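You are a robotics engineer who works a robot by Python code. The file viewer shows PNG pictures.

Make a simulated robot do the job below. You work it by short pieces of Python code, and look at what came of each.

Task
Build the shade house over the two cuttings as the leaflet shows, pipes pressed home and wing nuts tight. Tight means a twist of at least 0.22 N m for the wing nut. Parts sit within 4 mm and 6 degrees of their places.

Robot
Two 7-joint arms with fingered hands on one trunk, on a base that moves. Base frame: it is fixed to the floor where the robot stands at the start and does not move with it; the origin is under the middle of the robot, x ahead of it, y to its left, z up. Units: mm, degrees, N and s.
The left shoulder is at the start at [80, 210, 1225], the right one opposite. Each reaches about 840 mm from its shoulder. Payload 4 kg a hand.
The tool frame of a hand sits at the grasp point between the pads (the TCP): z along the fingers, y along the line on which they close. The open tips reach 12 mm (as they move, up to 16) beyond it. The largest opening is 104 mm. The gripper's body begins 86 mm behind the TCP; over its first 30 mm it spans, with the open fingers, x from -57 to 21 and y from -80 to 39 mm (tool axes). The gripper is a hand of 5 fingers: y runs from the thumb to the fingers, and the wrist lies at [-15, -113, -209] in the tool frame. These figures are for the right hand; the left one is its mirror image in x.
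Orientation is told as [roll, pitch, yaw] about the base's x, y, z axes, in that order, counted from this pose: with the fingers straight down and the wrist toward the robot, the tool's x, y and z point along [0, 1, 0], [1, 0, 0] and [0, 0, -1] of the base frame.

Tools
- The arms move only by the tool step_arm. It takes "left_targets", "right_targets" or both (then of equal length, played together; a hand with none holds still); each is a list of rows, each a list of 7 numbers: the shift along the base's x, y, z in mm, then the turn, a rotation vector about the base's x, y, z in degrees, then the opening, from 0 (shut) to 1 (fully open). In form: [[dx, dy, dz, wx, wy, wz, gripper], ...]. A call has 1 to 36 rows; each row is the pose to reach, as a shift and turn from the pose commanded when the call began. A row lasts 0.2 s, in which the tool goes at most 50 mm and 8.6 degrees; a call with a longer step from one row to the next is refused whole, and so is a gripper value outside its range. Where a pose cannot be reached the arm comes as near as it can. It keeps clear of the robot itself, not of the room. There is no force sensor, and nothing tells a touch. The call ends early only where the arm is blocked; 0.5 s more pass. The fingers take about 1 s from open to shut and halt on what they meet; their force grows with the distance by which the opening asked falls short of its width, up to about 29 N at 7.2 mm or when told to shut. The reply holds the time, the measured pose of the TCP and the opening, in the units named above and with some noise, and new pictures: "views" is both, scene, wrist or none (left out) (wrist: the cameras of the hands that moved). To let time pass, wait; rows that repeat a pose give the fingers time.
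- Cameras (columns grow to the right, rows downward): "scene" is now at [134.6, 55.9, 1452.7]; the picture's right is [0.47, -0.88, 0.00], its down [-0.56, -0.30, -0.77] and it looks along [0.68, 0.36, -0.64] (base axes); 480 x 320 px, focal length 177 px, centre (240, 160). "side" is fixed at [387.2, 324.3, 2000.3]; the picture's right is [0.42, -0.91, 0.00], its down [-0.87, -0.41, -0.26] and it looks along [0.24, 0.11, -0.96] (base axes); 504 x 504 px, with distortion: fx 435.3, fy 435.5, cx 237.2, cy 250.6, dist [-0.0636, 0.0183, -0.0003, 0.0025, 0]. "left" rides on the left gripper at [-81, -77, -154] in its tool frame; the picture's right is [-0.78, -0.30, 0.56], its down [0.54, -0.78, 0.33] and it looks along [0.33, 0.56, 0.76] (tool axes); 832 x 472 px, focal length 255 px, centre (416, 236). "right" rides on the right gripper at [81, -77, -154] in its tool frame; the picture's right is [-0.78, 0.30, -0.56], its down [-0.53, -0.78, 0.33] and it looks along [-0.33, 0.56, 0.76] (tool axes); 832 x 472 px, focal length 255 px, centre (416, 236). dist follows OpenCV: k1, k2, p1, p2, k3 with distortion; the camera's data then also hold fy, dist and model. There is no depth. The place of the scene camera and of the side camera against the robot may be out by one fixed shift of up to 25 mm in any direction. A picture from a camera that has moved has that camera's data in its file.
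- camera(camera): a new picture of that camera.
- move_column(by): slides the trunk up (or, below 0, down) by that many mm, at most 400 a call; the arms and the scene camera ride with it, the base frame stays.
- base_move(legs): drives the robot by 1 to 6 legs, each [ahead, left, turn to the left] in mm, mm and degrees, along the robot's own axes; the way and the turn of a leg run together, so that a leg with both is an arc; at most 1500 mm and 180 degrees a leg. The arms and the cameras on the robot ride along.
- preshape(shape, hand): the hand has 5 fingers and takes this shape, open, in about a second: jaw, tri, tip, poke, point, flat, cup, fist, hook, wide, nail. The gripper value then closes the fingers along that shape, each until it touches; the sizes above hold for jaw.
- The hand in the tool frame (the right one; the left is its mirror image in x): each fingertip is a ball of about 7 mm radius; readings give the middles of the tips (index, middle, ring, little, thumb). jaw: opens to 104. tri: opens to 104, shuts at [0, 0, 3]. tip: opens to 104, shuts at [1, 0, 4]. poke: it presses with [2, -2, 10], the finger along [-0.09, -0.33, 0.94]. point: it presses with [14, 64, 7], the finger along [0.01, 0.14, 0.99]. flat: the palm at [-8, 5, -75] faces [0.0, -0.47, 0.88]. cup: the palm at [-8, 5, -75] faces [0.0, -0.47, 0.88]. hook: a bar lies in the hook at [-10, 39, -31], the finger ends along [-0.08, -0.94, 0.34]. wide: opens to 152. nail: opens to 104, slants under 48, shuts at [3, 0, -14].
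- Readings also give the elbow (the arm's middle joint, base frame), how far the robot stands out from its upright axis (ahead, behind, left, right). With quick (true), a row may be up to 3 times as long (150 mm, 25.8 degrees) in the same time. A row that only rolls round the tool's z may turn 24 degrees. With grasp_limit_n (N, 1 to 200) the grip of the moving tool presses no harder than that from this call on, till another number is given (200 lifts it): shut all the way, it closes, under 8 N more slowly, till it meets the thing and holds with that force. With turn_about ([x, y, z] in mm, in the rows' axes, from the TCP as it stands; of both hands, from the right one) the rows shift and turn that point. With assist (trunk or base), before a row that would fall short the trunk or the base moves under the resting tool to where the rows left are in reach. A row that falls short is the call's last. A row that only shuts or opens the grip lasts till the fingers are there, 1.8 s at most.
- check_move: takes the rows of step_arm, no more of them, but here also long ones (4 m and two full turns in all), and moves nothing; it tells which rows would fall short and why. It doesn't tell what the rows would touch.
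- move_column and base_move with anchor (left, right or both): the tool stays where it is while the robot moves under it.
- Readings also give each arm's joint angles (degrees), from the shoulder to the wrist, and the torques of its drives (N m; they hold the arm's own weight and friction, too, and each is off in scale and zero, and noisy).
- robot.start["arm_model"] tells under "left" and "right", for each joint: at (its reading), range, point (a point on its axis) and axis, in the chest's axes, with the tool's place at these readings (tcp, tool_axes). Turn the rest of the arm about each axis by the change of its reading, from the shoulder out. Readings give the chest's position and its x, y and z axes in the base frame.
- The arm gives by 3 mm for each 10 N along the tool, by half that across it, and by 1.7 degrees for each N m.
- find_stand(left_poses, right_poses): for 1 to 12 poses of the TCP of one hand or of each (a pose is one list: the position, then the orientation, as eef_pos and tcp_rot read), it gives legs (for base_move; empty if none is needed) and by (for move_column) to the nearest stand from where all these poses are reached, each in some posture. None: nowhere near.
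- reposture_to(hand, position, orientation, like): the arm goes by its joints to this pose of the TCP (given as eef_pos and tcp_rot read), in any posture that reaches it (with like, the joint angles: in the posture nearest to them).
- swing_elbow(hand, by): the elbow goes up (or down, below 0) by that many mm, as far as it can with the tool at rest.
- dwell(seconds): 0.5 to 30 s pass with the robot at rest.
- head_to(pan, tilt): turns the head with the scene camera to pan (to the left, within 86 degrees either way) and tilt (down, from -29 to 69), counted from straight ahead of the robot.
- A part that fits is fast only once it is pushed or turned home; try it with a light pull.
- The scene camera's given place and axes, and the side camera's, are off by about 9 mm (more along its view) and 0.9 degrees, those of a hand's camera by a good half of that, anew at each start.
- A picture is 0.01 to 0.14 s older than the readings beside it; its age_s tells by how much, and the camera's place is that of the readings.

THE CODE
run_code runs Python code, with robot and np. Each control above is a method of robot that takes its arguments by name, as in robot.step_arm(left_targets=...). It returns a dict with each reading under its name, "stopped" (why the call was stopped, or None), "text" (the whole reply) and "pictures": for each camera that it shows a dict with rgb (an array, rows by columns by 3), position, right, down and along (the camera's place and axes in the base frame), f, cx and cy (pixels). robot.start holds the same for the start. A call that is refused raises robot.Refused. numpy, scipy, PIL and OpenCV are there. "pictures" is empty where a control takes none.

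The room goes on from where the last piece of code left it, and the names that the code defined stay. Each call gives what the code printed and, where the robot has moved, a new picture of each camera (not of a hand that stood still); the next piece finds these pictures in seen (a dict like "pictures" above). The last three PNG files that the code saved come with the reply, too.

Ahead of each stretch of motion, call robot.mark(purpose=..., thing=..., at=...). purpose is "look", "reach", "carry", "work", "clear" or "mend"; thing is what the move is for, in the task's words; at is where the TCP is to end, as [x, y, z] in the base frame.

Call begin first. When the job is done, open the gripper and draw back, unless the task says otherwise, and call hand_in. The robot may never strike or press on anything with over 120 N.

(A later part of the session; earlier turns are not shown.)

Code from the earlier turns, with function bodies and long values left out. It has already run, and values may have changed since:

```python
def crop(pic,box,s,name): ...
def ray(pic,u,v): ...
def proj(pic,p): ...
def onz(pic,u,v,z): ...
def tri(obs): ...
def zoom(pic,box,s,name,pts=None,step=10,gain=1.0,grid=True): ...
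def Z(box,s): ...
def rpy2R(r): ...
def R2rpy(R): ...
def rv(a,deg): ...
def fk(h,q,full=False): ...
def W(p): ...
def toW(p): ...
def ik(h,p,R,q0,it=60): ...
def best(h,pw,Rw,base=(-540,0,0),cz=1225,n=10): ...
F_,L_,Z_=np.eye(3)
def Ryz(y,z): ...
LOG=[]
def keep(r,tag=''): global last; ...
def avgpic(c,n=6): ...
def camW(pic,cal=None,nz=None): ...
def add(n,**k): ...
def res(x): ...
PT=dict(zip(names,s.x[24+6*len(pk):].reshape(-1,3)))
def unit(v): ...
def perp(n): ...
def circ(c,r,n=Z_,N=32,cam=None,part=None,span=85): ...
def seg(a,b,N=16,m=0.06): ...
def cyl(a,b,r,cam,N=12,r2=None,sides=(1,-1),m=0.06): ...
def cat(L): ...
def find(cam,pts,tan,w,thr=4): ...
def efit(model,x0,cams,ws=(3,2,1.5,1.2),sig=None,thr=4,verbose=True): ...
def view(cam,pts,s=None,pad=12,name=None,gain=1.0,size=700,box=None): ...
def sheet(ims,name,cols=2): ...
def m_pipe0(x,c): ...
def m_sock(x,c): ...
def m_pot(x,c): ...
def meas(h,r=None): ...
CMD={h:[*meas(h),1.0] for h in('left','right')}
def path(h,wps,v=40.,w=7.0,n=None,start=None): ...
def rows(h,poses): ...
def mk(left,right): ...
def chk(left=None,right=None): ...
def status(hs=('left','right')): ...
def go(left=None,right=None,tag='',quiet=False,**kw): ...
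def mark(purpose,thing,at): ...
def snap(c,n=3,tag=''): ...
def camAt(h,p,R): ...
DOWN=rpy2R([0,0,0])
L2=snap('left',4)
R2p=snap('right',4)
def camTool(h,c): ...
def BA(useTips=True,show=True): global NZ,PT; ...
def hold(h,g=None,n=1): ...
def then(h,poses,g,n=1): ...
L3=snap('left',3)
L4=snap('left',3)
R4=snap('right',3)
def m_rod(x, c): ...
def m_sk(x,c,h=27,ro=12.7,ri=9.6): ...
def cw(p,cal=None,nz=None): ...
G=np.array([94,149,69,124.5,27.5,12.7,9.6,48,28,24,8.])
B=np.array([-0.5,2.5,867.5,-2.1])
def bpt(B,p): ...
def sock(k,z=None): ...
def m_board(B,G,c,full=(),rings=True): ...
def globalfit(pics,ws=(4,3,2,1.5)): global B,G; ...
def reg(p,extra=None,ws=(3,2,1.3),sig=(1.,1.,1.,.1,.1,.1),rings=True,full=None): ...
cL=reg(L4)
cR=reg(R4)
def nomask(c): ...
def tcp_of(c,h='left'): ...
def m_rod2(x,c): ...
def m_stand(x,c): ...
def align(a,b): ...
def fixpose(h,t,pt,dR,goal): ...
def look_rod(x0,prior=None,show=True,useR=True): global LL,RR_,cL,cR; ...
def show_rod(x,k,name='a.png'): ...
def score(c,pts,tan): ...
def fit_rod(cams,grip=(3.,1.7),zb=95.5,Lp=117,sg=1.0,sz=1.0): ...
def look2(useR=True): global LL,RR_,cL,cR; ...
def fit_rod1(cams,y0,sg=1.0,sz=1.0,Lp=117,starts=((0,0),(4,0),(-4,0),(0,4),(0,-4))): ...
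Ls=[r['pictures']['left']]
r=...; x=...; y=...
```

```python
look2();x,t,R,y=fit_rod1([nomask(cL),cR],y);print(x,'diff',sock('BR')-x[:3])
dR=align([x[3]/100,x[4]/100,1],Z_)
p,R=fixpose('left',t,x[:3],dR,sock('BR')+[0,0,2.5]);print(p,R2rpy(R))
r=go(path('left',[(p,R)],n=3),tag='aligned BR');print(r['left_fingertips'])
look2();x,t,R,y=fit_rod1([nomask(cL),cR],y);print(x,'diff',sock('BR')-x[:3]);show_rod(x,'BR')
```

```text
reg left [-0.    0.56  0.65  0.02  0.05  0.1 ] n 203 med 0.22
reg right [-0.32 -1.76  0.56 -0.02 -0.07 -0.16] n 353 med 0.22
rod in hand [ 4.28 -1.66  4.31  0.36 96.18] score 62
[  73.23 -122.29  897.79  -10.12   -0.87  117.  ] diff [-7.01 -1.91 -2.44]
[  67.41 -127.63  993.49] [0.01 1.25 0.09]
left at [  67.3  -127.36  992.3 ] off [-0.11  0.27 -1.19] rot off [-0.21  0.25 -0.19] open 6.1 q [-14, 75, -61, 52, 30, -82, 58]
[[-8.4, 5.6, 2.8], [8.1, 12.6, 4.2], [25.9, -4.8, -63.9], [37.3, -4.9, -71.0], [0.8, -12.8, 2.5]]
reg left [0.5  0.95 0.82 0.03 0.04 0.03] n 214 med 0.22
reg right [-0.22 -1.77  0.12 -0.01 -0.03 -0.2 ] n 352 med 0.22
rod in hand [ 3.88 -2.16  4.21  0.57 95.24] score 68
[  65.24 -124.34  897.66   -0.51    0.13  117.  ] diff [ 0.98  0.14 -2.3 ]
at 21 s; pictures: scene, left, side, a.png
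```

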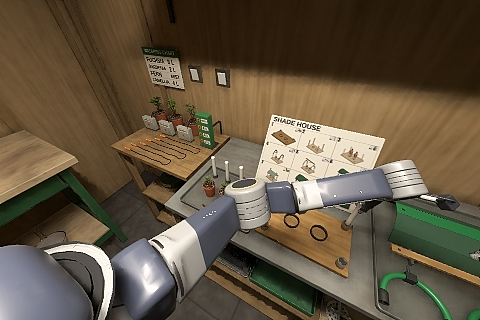

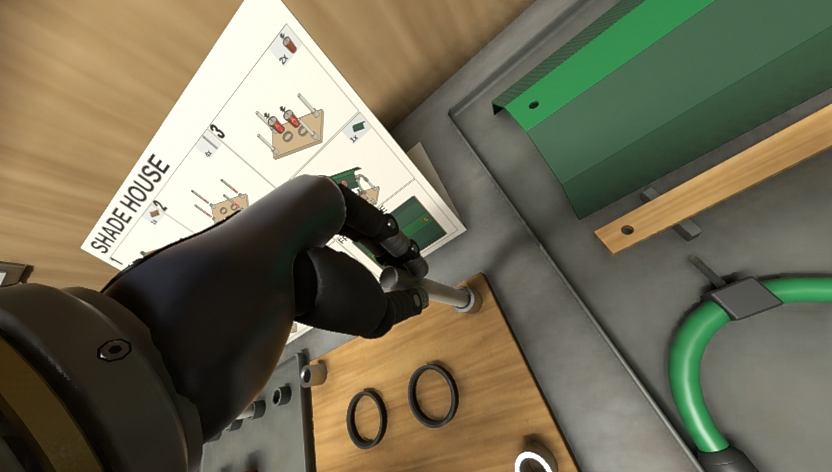

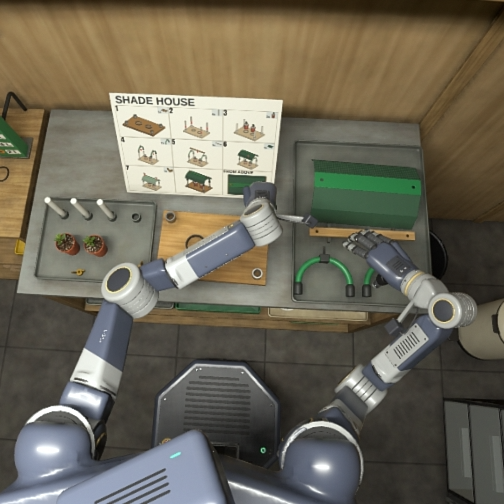

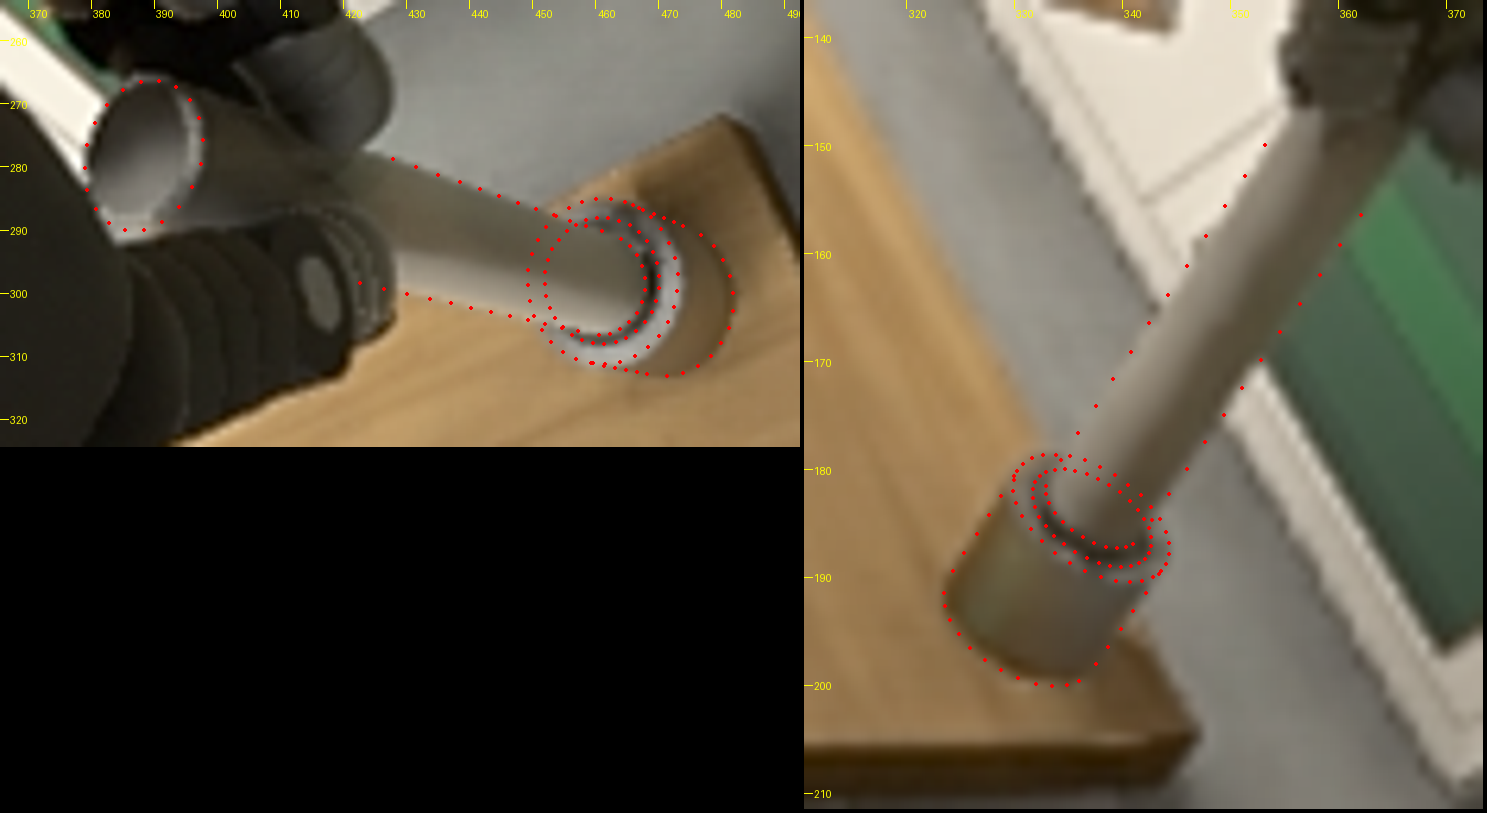

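```python
def rel(h,d,**k): return path(h,[(CMD[h][0]+np.array(d,float),)],**k)
p0=CMD['left'][0].copy()
mark('work','pipe',p0+[1,0,-28])
r=go(path('left',[(p0+[.9,.1,-2],),(p0+[.9,.1,-15],)],v=5),tag='in BR');print(r['left_fingertips'],r['left_joint torques'])
def m_post(x,c,k):    # a pipe standing in socket k: lean (%), top height
    o=sock(k,G[4]-6);d=unit([x[0]/100,x[1]/100,1]);top=o+d*(x[2]-o[2])/d[2]
    E=[cyl(o+d*14,o+d*55,8,c,N=10)]
    if c['cam']=='left' or x[3]>0: E+=[circ(top,7.8,d,N=24)]
    return cat(E)
def fit_post(k,z0,cs,free=0):
    out=[]
    for dz in(-4,0,4):
        x=efit(lambda x,c:m_post(np.r_[x,free],c,k),[0,0,z0+dz],cs,ws=(3,2,1.2),verbose=False)
        out.append((sum(score(c,*m_post(np.r_[x,free],c,k)) for c in cs),x))
    s,x=max(out,key=lambda o:o[0]);print('post',k,'lean %',x[:2],'top',x[2].round(1),'foot over board',(x[2]-117-B[2]).round(1),'score',round(s));return x
def show_post(k,x,cs,free=0,name='a.png'): sheet([view(c,m_post(np.r_[x,free],c,k)[0],size=800,pad=22,gain=1.3) for c in cs],name)
look2();xp=fit_post('BR',tcp_of(cL)[0][2]+21.5,[nomask(cL),cR]);print('tcp',tcp_of(cL)[0]);show_post('BR',xp,[cL,cR])
```

```text
left at [  66.6  -127.51  978.9 ] off [-1.72  0.02  0.41] rot off [-0.11  0.25 -0.19] open 6.1 q [-15, 73, -62, 52, 29, -81, 59]
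[[-8.4, 5.6, 2.8], [8.1, 12.6, 4.2], [25.9, -4.8, -63.9], [37.3, -4.9, -71.0], [0.8, -12.8, 2.5]] [1.4, 16.62, 2.62, 4.25, -1.02, 0.29, 0.23]
reg left [0.4  1.27 0.19 0.05 0.04 0.09] n 209 med 0.24
reg right [-0.3  -1.71  0.24 -0.01 -0.04 -0.18] n 357 med 0.23
post BR lean % [-1.1   0.21] top 998.6 foot over board 12.1 score 44
tcp [  67.36 -128.33  977.32]
at 23 s; pictures: scene, left, side, a.png
```

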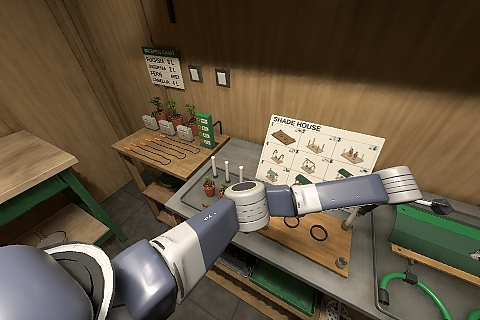

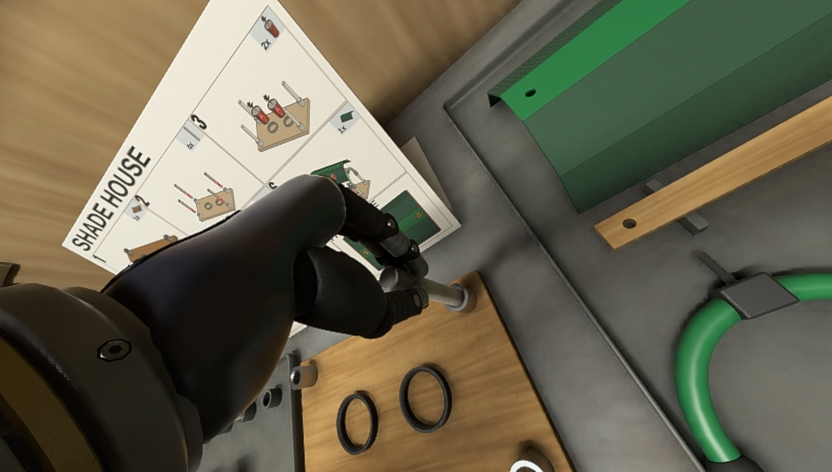

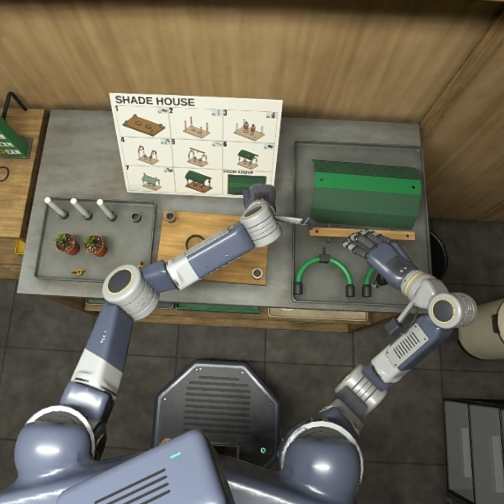

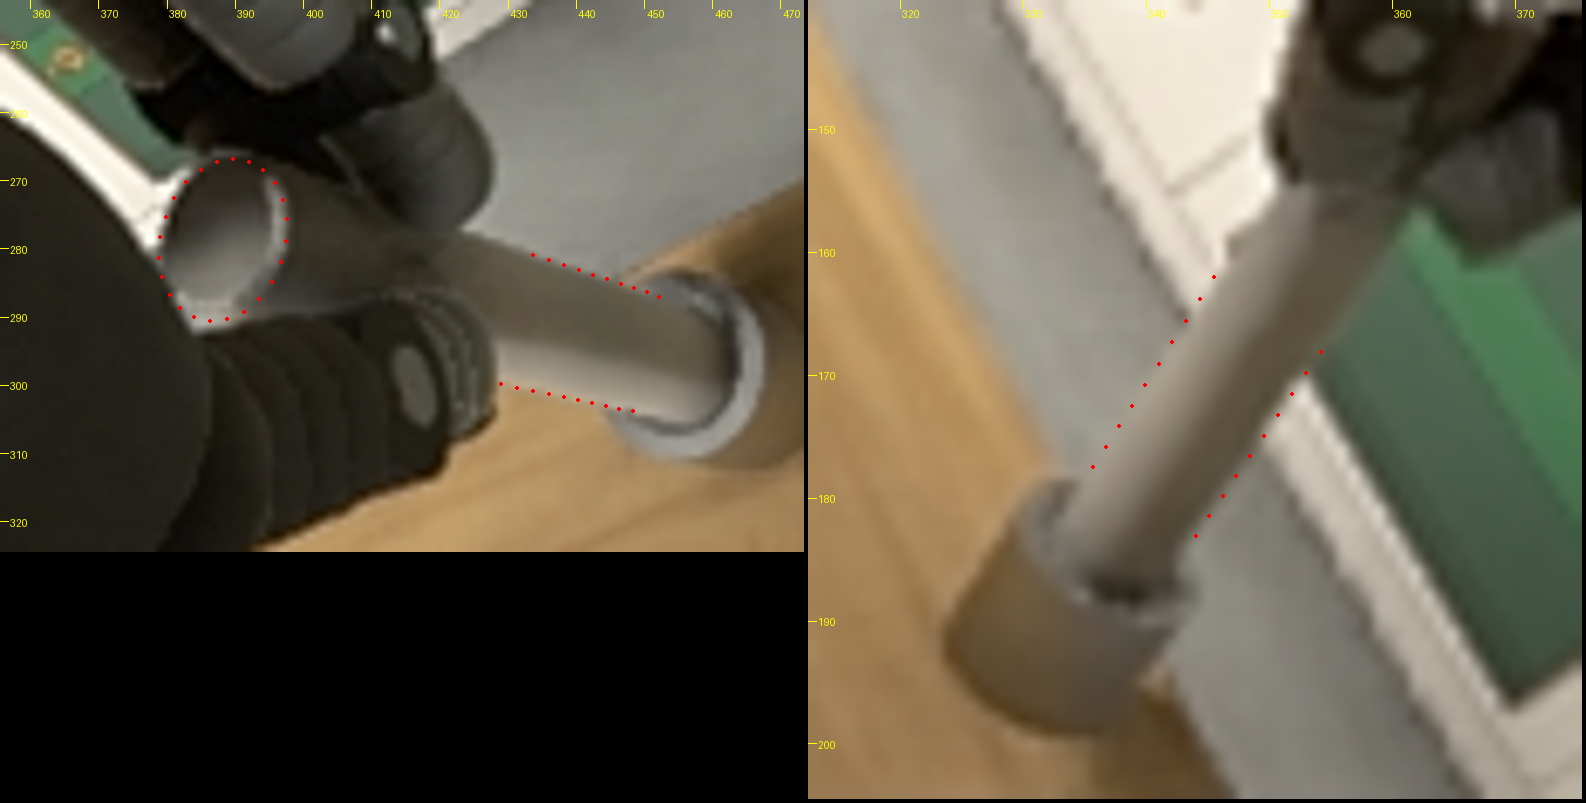

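```python
p0=CMD['left'][0].copy()
r=go(hold('left')+path('left',[(p0+[.5,0,-21],)],v=4),grasp_limit_n=200,tag='press BR');print(r['left_fingertips'],r['left_joint torques'])
look2();xp=fit_post('BR',988,[nomask(cL),cR]);print('tcp',tcp_of(cL)[0]);show_post('BR',xp,[cL,cR])
```

```text
left at [  66.65 -128.18  966.3 ] off [-2.17 -0.64  8.81] rot off [-0.21 -0.25 -0.09] open 3.4 q [-15, 72, -62, 50, 28, -79, 59]
[[-7.3, -0.9, 1.0], [11.0, 12.3, 3.8], [25.3, -3.6, -64.1], [37.3, -4.9, -71.0], [-1.6, -9.1, 2.4]] [1.01, 8.62, 1.02, 0.79, 0.32, 0.06, 0.19]
reg left [ 0.39  1.27 -0.75  0.01  0.03  0.07] n 199 med 0.24
reg right [-0.51 -2.16  0.48 -0.07 -0.01 -0.14] n 353 med 0.22
post BR lean % [2.24 0.78] top 988.3 foot over board 1.7 score 34
tcp [  68.16 -129.01  965.47]
at 24 s; pictures: scene, left, side, a.png
```

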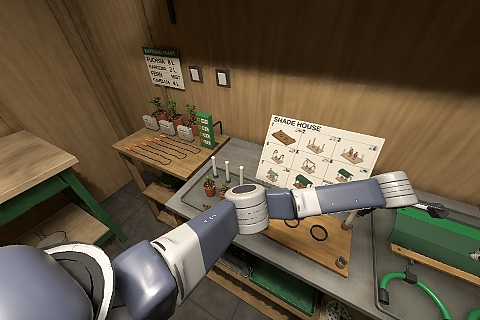

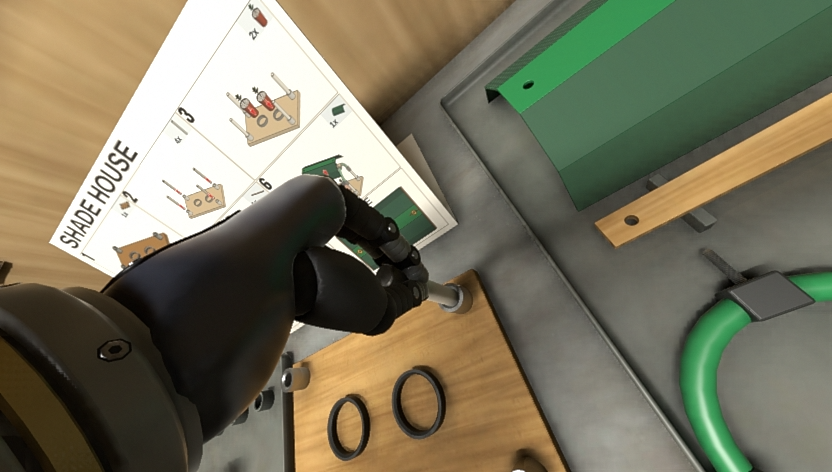

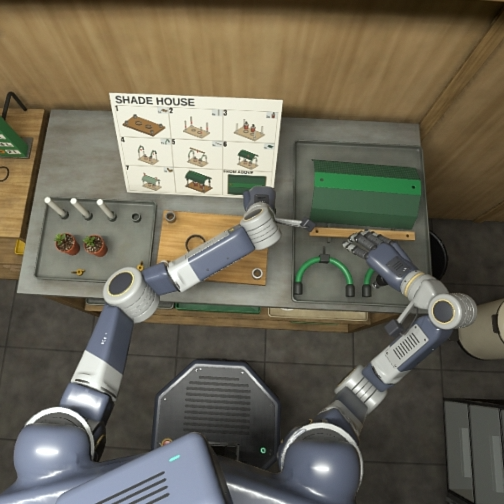

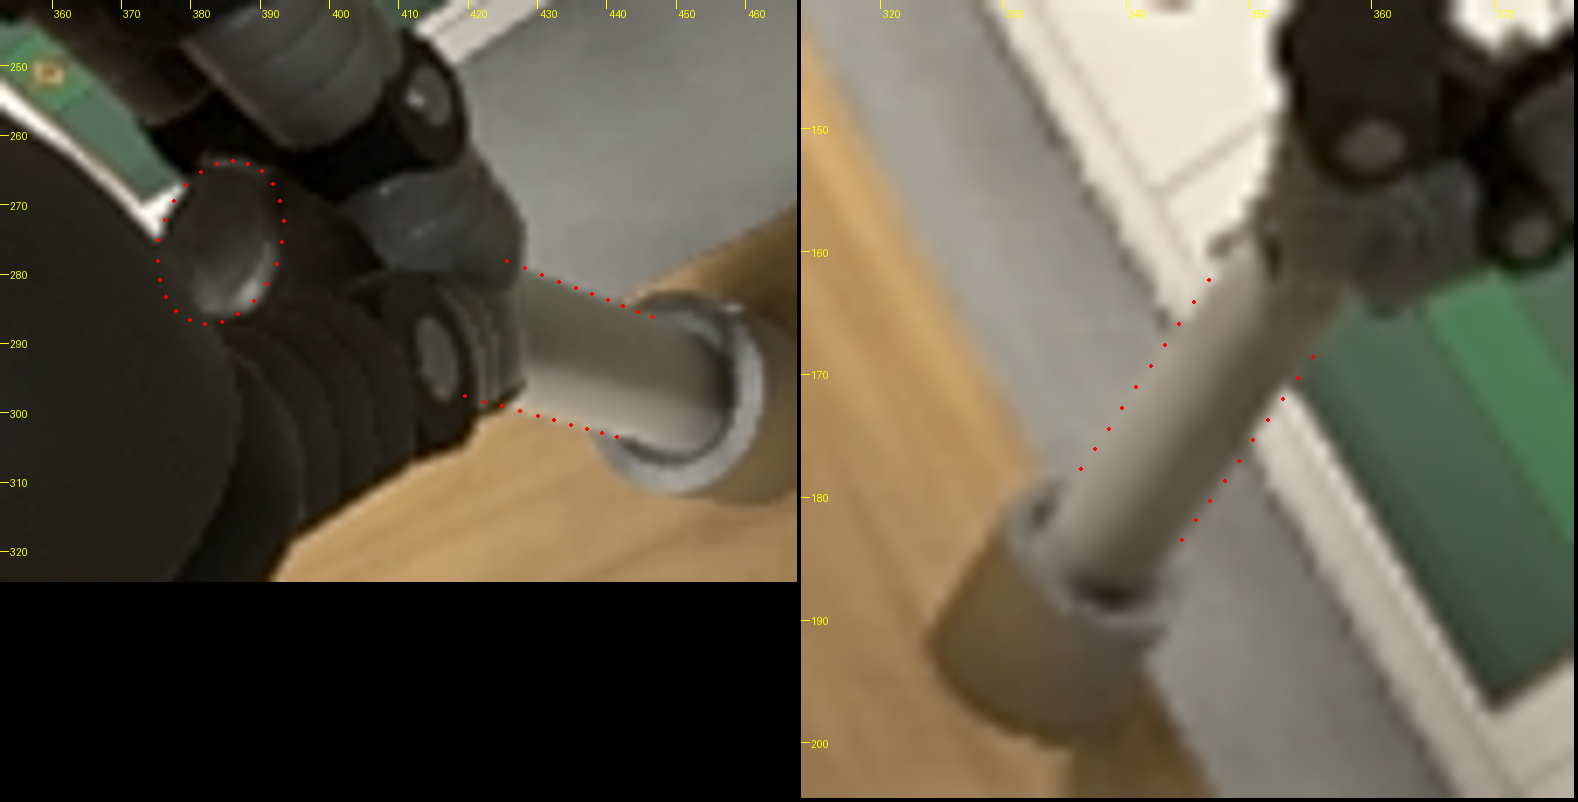

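```python
def force(h,r1,r0):
    q=np.array(r1[h+'_joint angles']);T,RR,pts,ax=fk(h,q,True)
    J=np.cross(ax,(T-pts)/1000);dt=np.array(r1[h+'_joint torques'])-np.array(r0[h+'_joint torques'])
    w=1/np.array([.5,.5,.4,.3,.15,.15,.1]);return np.linalg.lstsq(J*w[:,None],dt*w,rcond=None)[0]
r0=[p for p in LOG if p['tag']=='in BR'][0]['rd'];print('push N',force('left',last,r0))
r=go(rel('left',[0,0,-5],n=2)+[],tag='press BR2');print(r['left_fingertips'],r['left_joint torques'],force('left',last,r0))
look2();xp=fit_post('BR',988,[nomask(cL),cR]);print('tcp',tcp_of(cL)[0]);show_post('BR',xp,[cL,cR])
```

```text
push N [  2.92  -2.63 -15.66]
left at [  67.13 -128.59  965.4 ] off [-1.69 -1.06 12.91] rot off [-0.2  -0.65 -0.09] open 4.5 q [-15, 72, -62, 50, 27, -78, 59]
[[-7.3, -0.9, 1.0], [12.7, 11.9, 3.6], [25.3, -3.6, -64.1], [37.3, -4.9, -71.0], [-1.6, -9.1, 2.4]] [0.64, 5.76, 0.35, -1.63, 1.12, 0.03, 0.18] [  5.06  -4.19 -23.4 ]
reg left [-0.06  0.94 -0.1  -0.   -0.03  0.07] n 189 med 0.22
reg right [-0.6  -1.57  0.25 -0.1  -0.02 -0.03] n 353 med 0.21
post BR lean % [2.33 1.03] top 987.8 foot over board 1.2 score 39
tcp [  68.66 -129.37  964.34]
at 25 s; pictures: scene, side, a.png
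```

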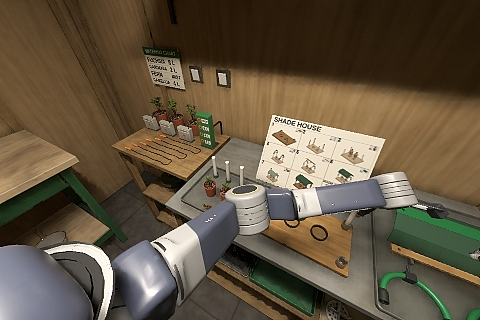

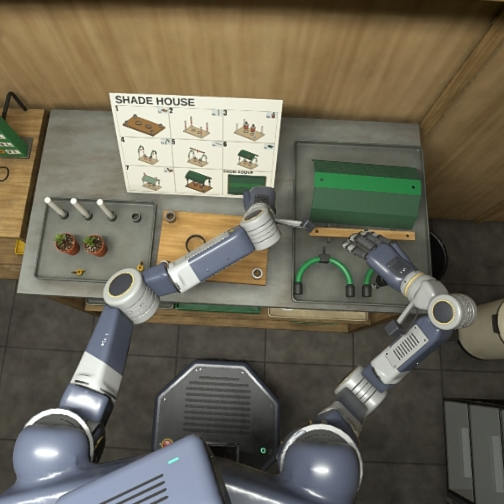

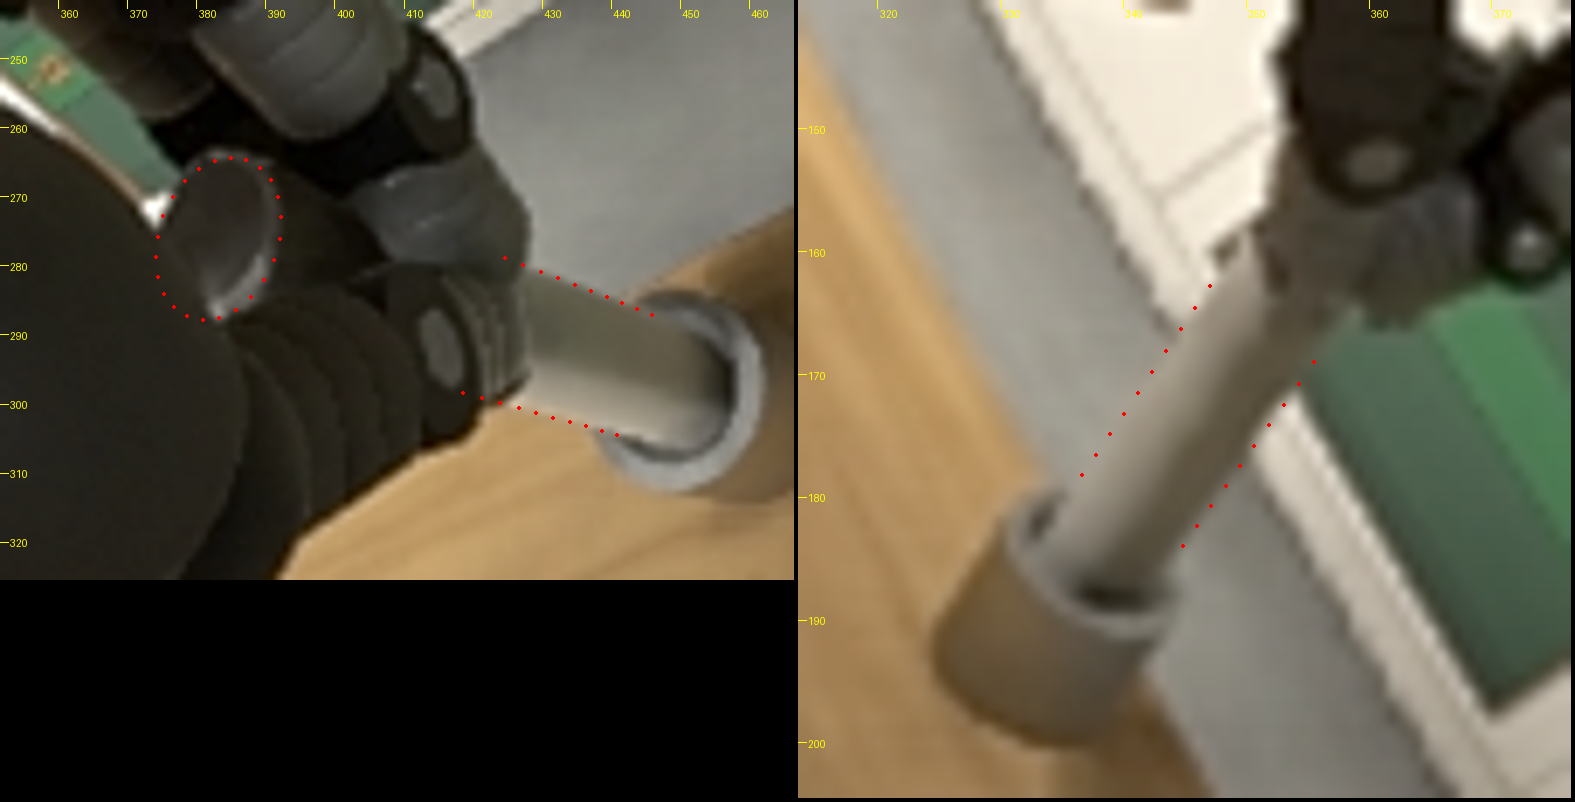

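```python
r=go(rel('left',[-.8,0,16],n=4),grasp_limit_n=6,tag='pull BR');print(r['left_fingertips'],r['left_joint torques'],force('left',last,r0))
Rb=RR_;look2();xp=fit_post('BR',988,[nomask(cL),cR]);print('tcp',tcp_of(cL)[0]);show_post('BR',xp,[cL,cR])
sheet([zoom(p,(200,140,380,230),5,None,gain=1.3) for p in(R4,Rb,RR_)],'b.png',cols=1)
```

```text
left at [  66.65 -127.64  967.3 ] off [-1.36 -0.11 -1.19] rot off [-0.11  0.25  0.01] open 5.3 q [-15, 72, -62, 51, 28, -80, 59]
[[-7.0, 3.7, 2.0], [9.0, 12.6, 5.1], [25.3, -3.6, -64.1], [37.3, -4.9, -71.0], [-3.6, -10.2, 3.6]] [0.64, 19.33, 3.18, 5.99, -1.49, 0.83, 0.27] [-0.19 -1.    5.27]
reg left [ 0.82  1.24  0.08 -0.01  0.06  0.02] n 204 med 0.25
reg right [-0.06 -0.72  0.06 -0.03 -0.05 -0.1 ] n 352 med 0.23
post BR lean % [3.51 1.98] top 986.6 foot over board 0.0 score 37
tcp [  68.79 -128.77  966.84]
at 26 s; pictures: scene, side, a.png, b.png
```

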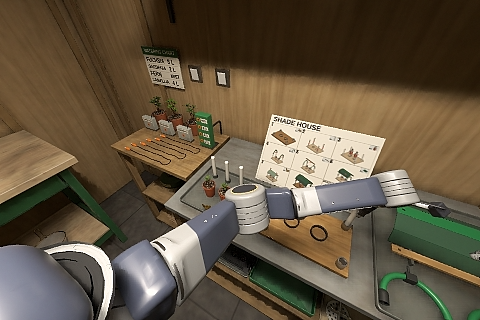

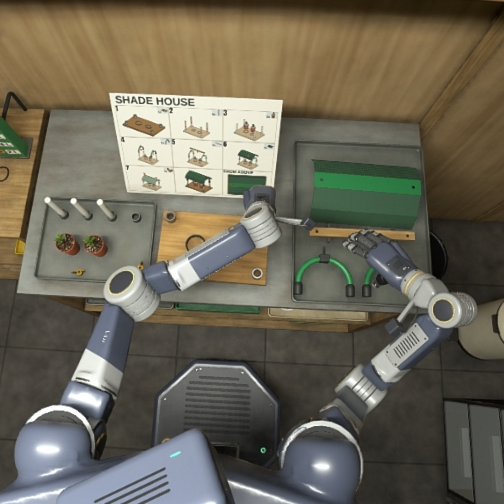

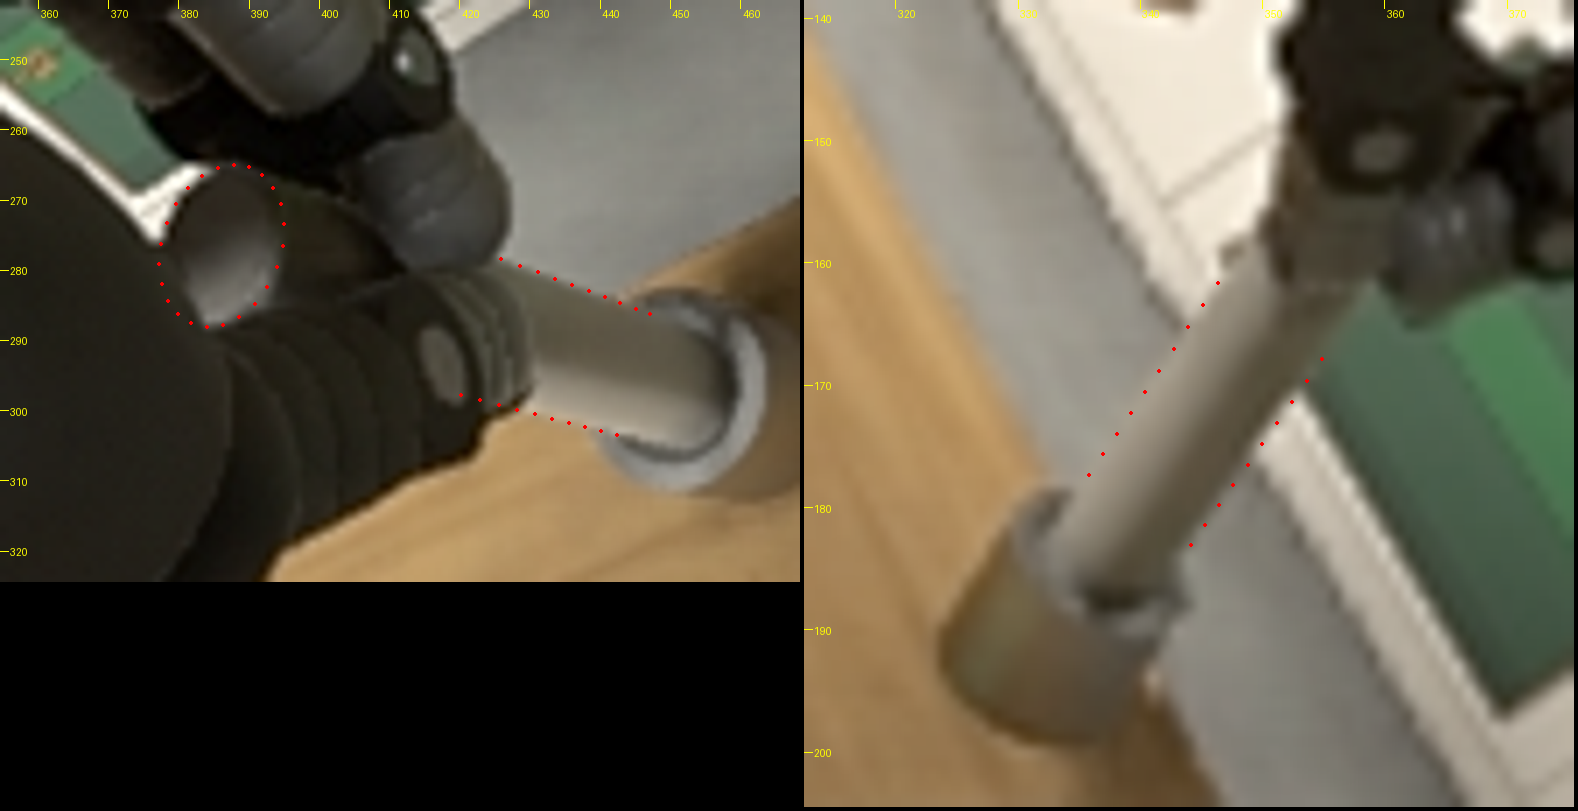

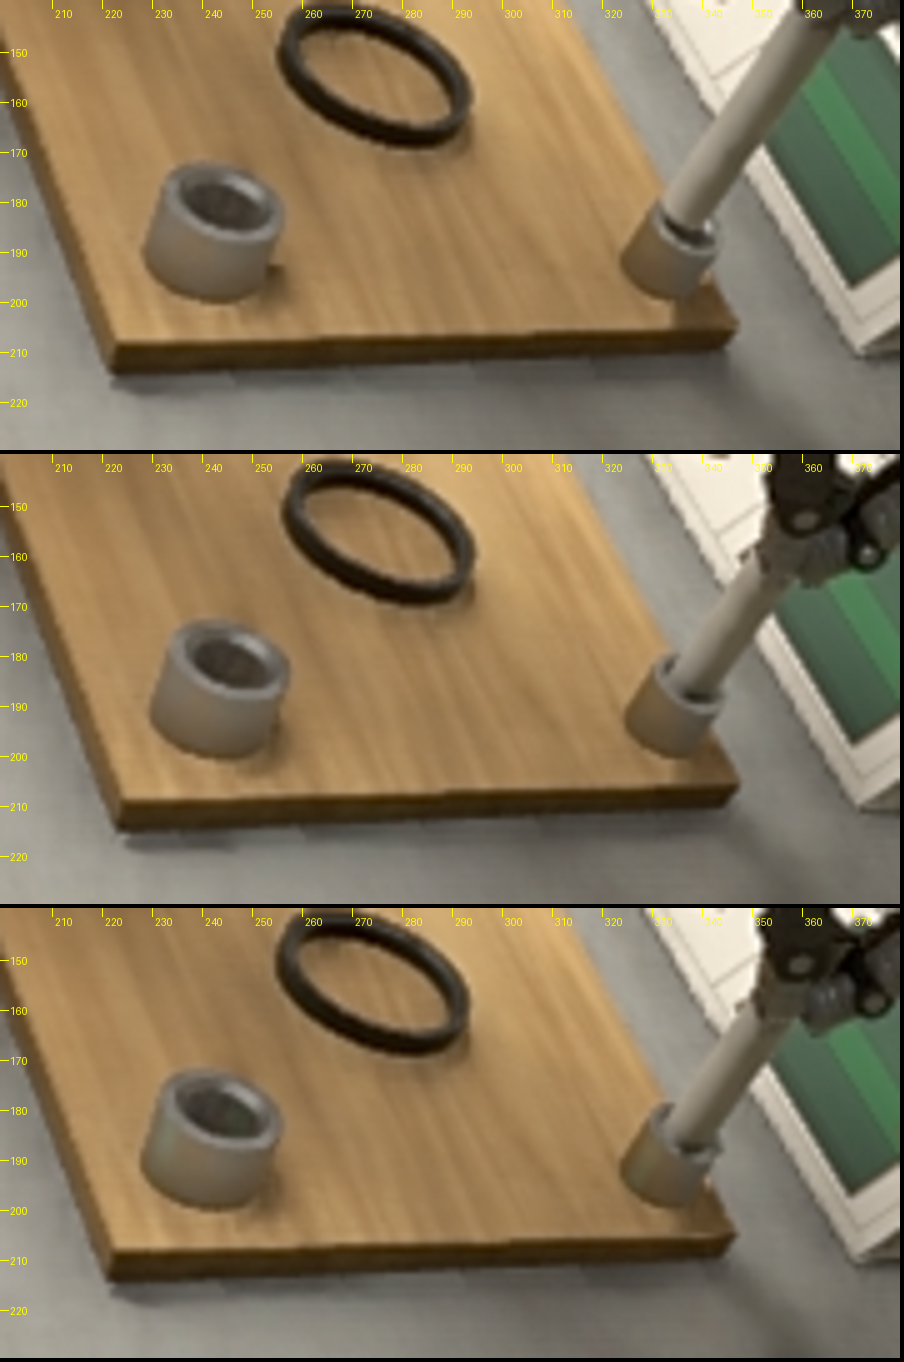

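```python
r=go(rel('left',[-1.2,-.6,3.5],n=2),tag='pull BR');print(r['left_fingertips'],r['left_joint torques'],force('left',last,r0))
Rb=RR_;look2();xp=fit_post('BR',988,[nomask(cL),cR]);print('tcp',tcp_of(cL)[0]);show_post('BR',xp,[cL,cR])
sheet([zoom(p,(200,140,380,230),5,None,gain=1.3) for p in(Rb,RR_)],'b.png',cols=1)
```

```text
left at [  67.25 -129.61  970.1 ] off [ 0.43 -1.48 -1.89] rot off [-0.31  0.25 -0.09] open 2.9 q [-15, 72, -62, 52, 28, -80, 59]
[[-7.5, 4.3, 2.4], [9.0, 12.6, 5.1], [25.3, -3.6, -64.1], [37.3, -4.9, -71.0], [-3.6, -10.2, 3.6]] [0.49, 20.13, 3.73, 5.32, -1.52, 0.62, 0.19] [-0.47 -0.    5.95]
reg left [-0.7  -0.61  0.74  0.   -0.05 -0.09] n 200 med 0.24
reg right [ 1.23 -0.57  0.79  0.04 -0.16 -0.17] n 350 med 0.23
post BR lean % [5.53 7.05] top 980.8 foot over board -5.8 score 35
tcp [  67.32 -129.05  969.25]
at 27 s; pictures: scene, side, a.png, b.png
```

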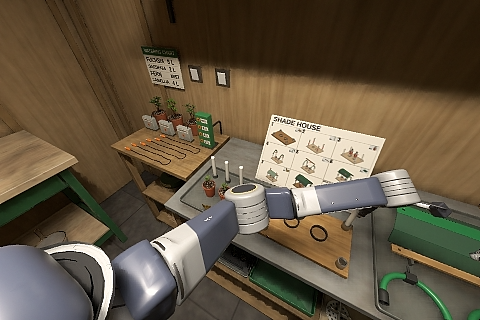

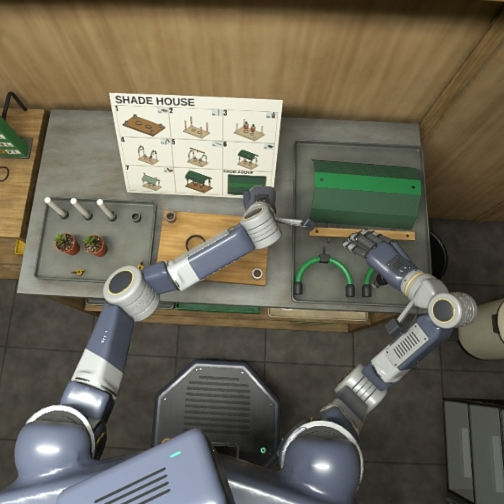

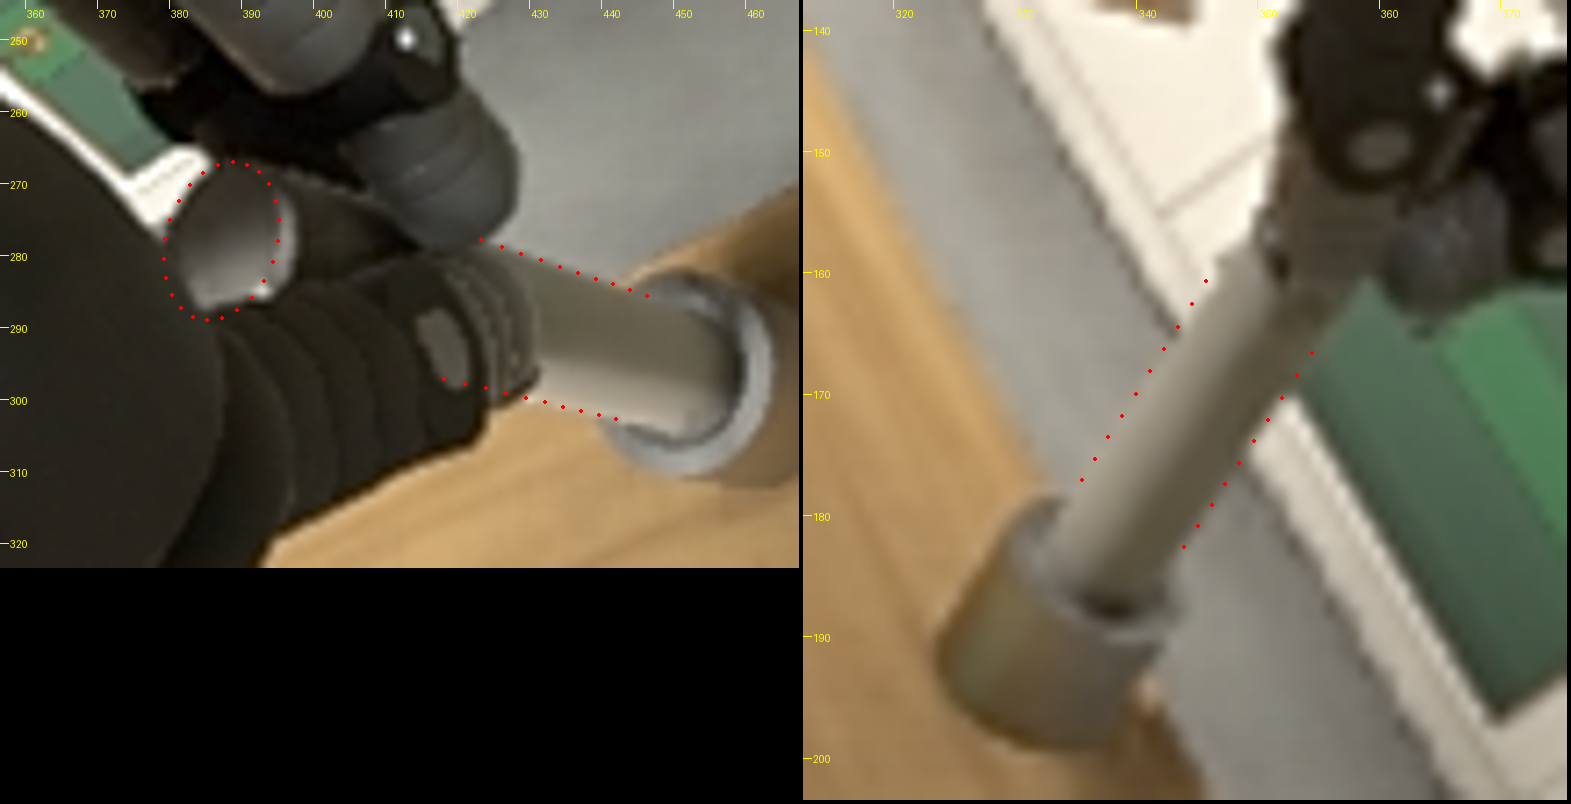

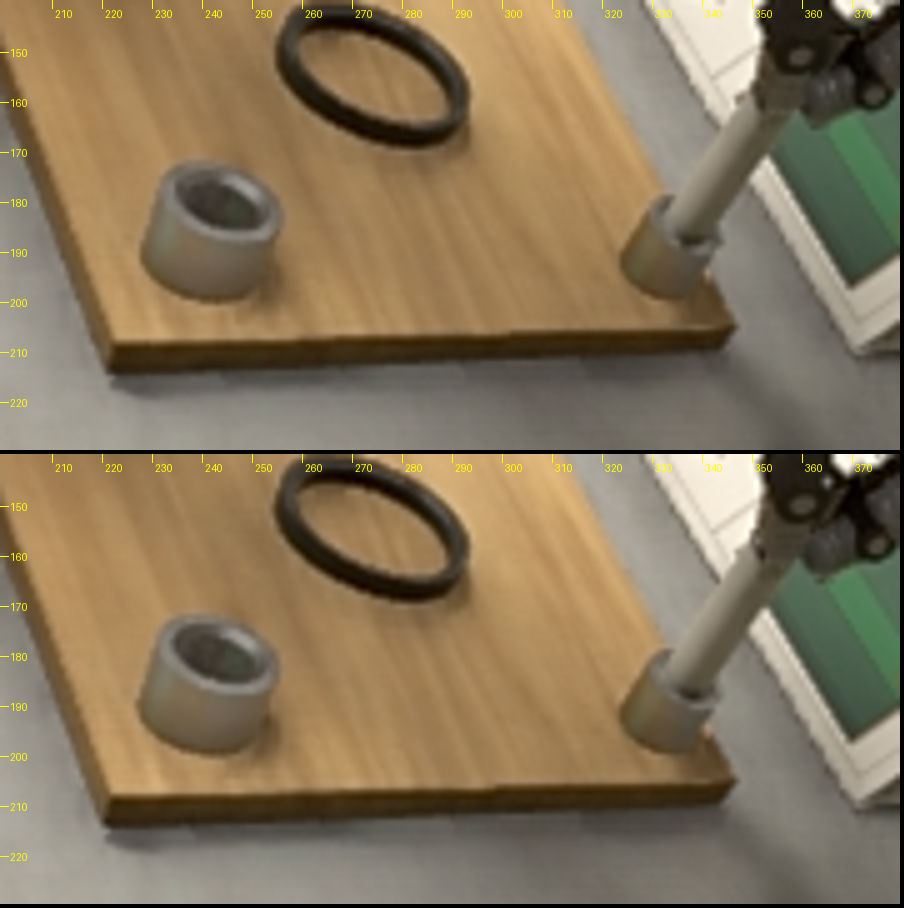

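```python
mark('clear','pipe',[68,-128,1015])
p0=CMD['left'][0].copy()
pl=hold('left',.4)
r=go(pl+path('left',[(p0+[0,0,22],None,.45),(p0+[0,20,45],DOWN,.5)],v=25,start=pl[-1]),tag='off BR',quiet=True)
look2();cLa=cL
def m_post2(x,c,k):    # free-standing pipe in socket k
    o=sock(k,G[4]-6);d=unit([x[0]/100,x[1]/100,1]);top=o+d*(x[2]-o[2])/d[2]
    return cat([cyl(o+d*14,top-d*3,8,c,N=16),circ(top,7.8,d,N=24)])
xp=efit(lambda x,c:m_post2(x,c,'BR'),[0,0,987.5],[nomask(cL),cR],ws=(3,2,1.2))
sheet([view(c,m_post2(xp,c,'BR')[0],size=800,pad=22,gain=1.3) for c in(cL,cR)],'a.png')
mark('reach','pipe',[74,294.5,953])
r=go(path('left',[([72,250,1014],),([74.2,294.3,998],)]),tag='above p3')
```

```text
reg left [ 0.43  0.23  0.91 -0.06 -0.08 -0.05] n 231 med 0.24
reg right [ 1.22 -1.04  1.03  0.05 -0.15 -0.22] n 352 med 0.23
fit [ -0.48   0.27 989.34] med px 0.25 n=112
left at [  72.48  292.15 1000.3 ] off [-1.72 -2.15  2.3 ] rot off [-0.1  0.3  0.1] open 51.6 q [46, 63, -57, 80, 44, -79, 16]
at 33 s; pictures: scene, left, side, a.png
```

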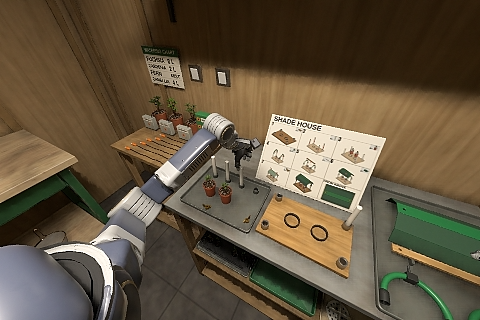

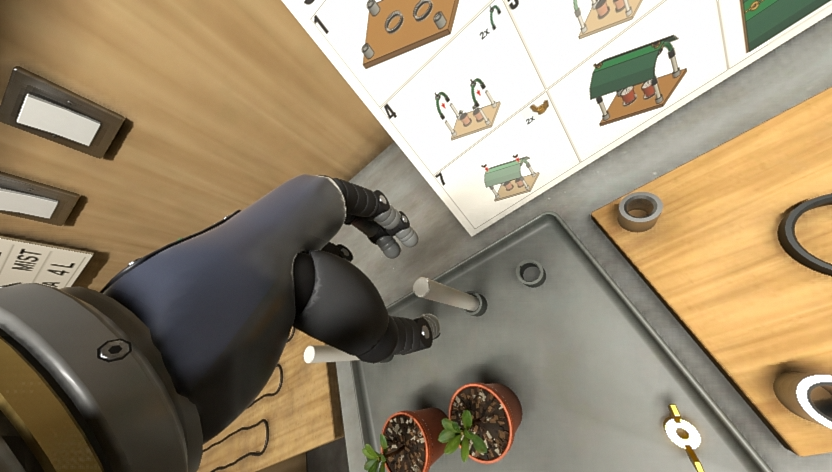

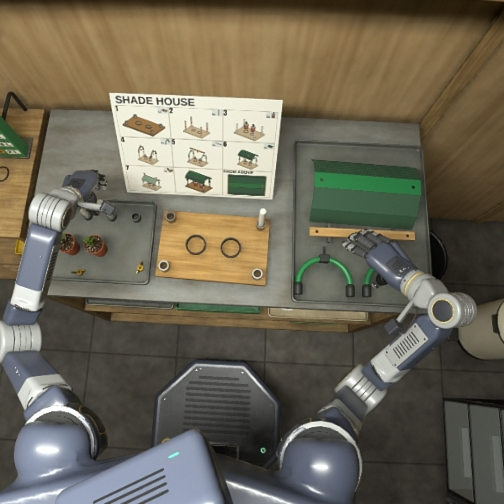

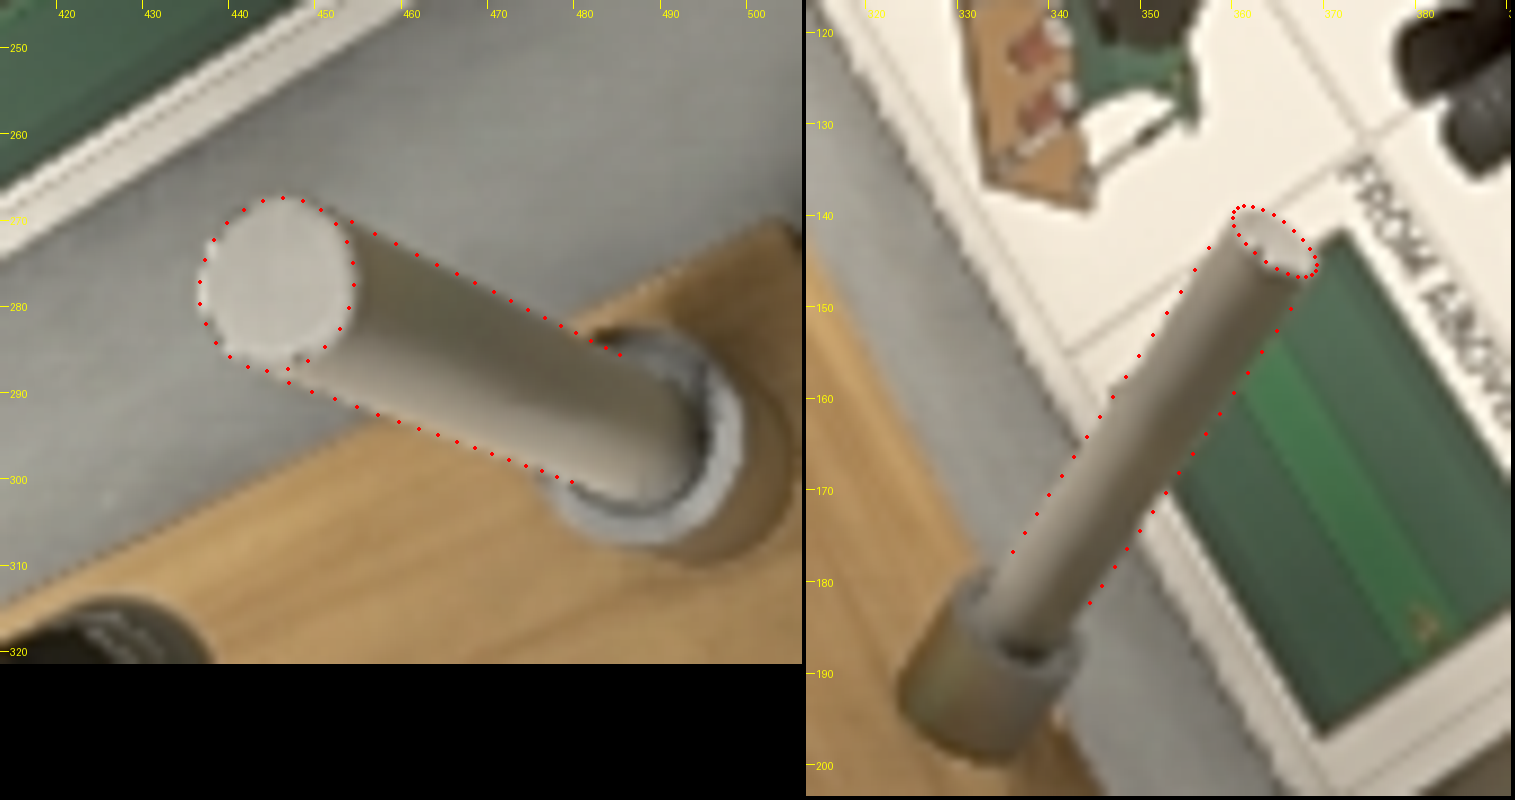

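```python
L5=snap('left',3);c5=reg(L5)
p3=efit(m_stand,PT['p3']+[0,0,1],[nomask(c5)],ws=(2,1.5,1),sig=np.array([5,5,.1]));print(tcp_of(c5)[0])
ims=[]
for p,k in((L3,'BL'),(L2,'FL'),(L5,'BL')):
    c=cw(p);ims.append(view(c,np.r_[circ(sock(k,0),8.3,N=16,cam=c,part='far')[0],circ(sock(k,23.5),8.3,N=16)[0]],size=520,pad=8,gain=1.7))
def m_hold(x,c):
    t=np.array(x[:3]);b=np.r_[x[:2],x[5]];return cat([circ(t,x[3],N=24),circ(t,x[4],N=24),circ(b,x[3],cam=c,part='near',N=12)])
xh=efit(m_hold,[75.2,226.2,871,12.5,10,858],[c5,cw(L4)],ws=(2,1.3),sig=np.array([.2,.2,5,5,5,5]))
ims.append(view(c5,m_hold(xh,c5)[0],size=520,pad=8,gain=1.7));sheet(ims,'a.png')
def m_bot(x,c):
    C=bpt(B,[[G[0],-G[1],x[0]],[-G[0],-G[1],x[0]]]);return seg(C[0],C[1],30)
efit(m_bot,[-12],[cw(R2p)],ws=(2,1.3))
```

```text
reg left [ 0.1   0.31  0.22  0.02 -0.05 -0.26] n 130 med 0.25
fit [ 74.2  296.24 976.1 ] med px 0.21 n=51
[ 73.89 291.58 998.21]
fit [ 75.16 226.44 872.15  12.7    9.89 856.5 ] med px 0.25 n=121
fit [-14.47] med px 0.09 n=30
at 33 s; pictures: a.png
```

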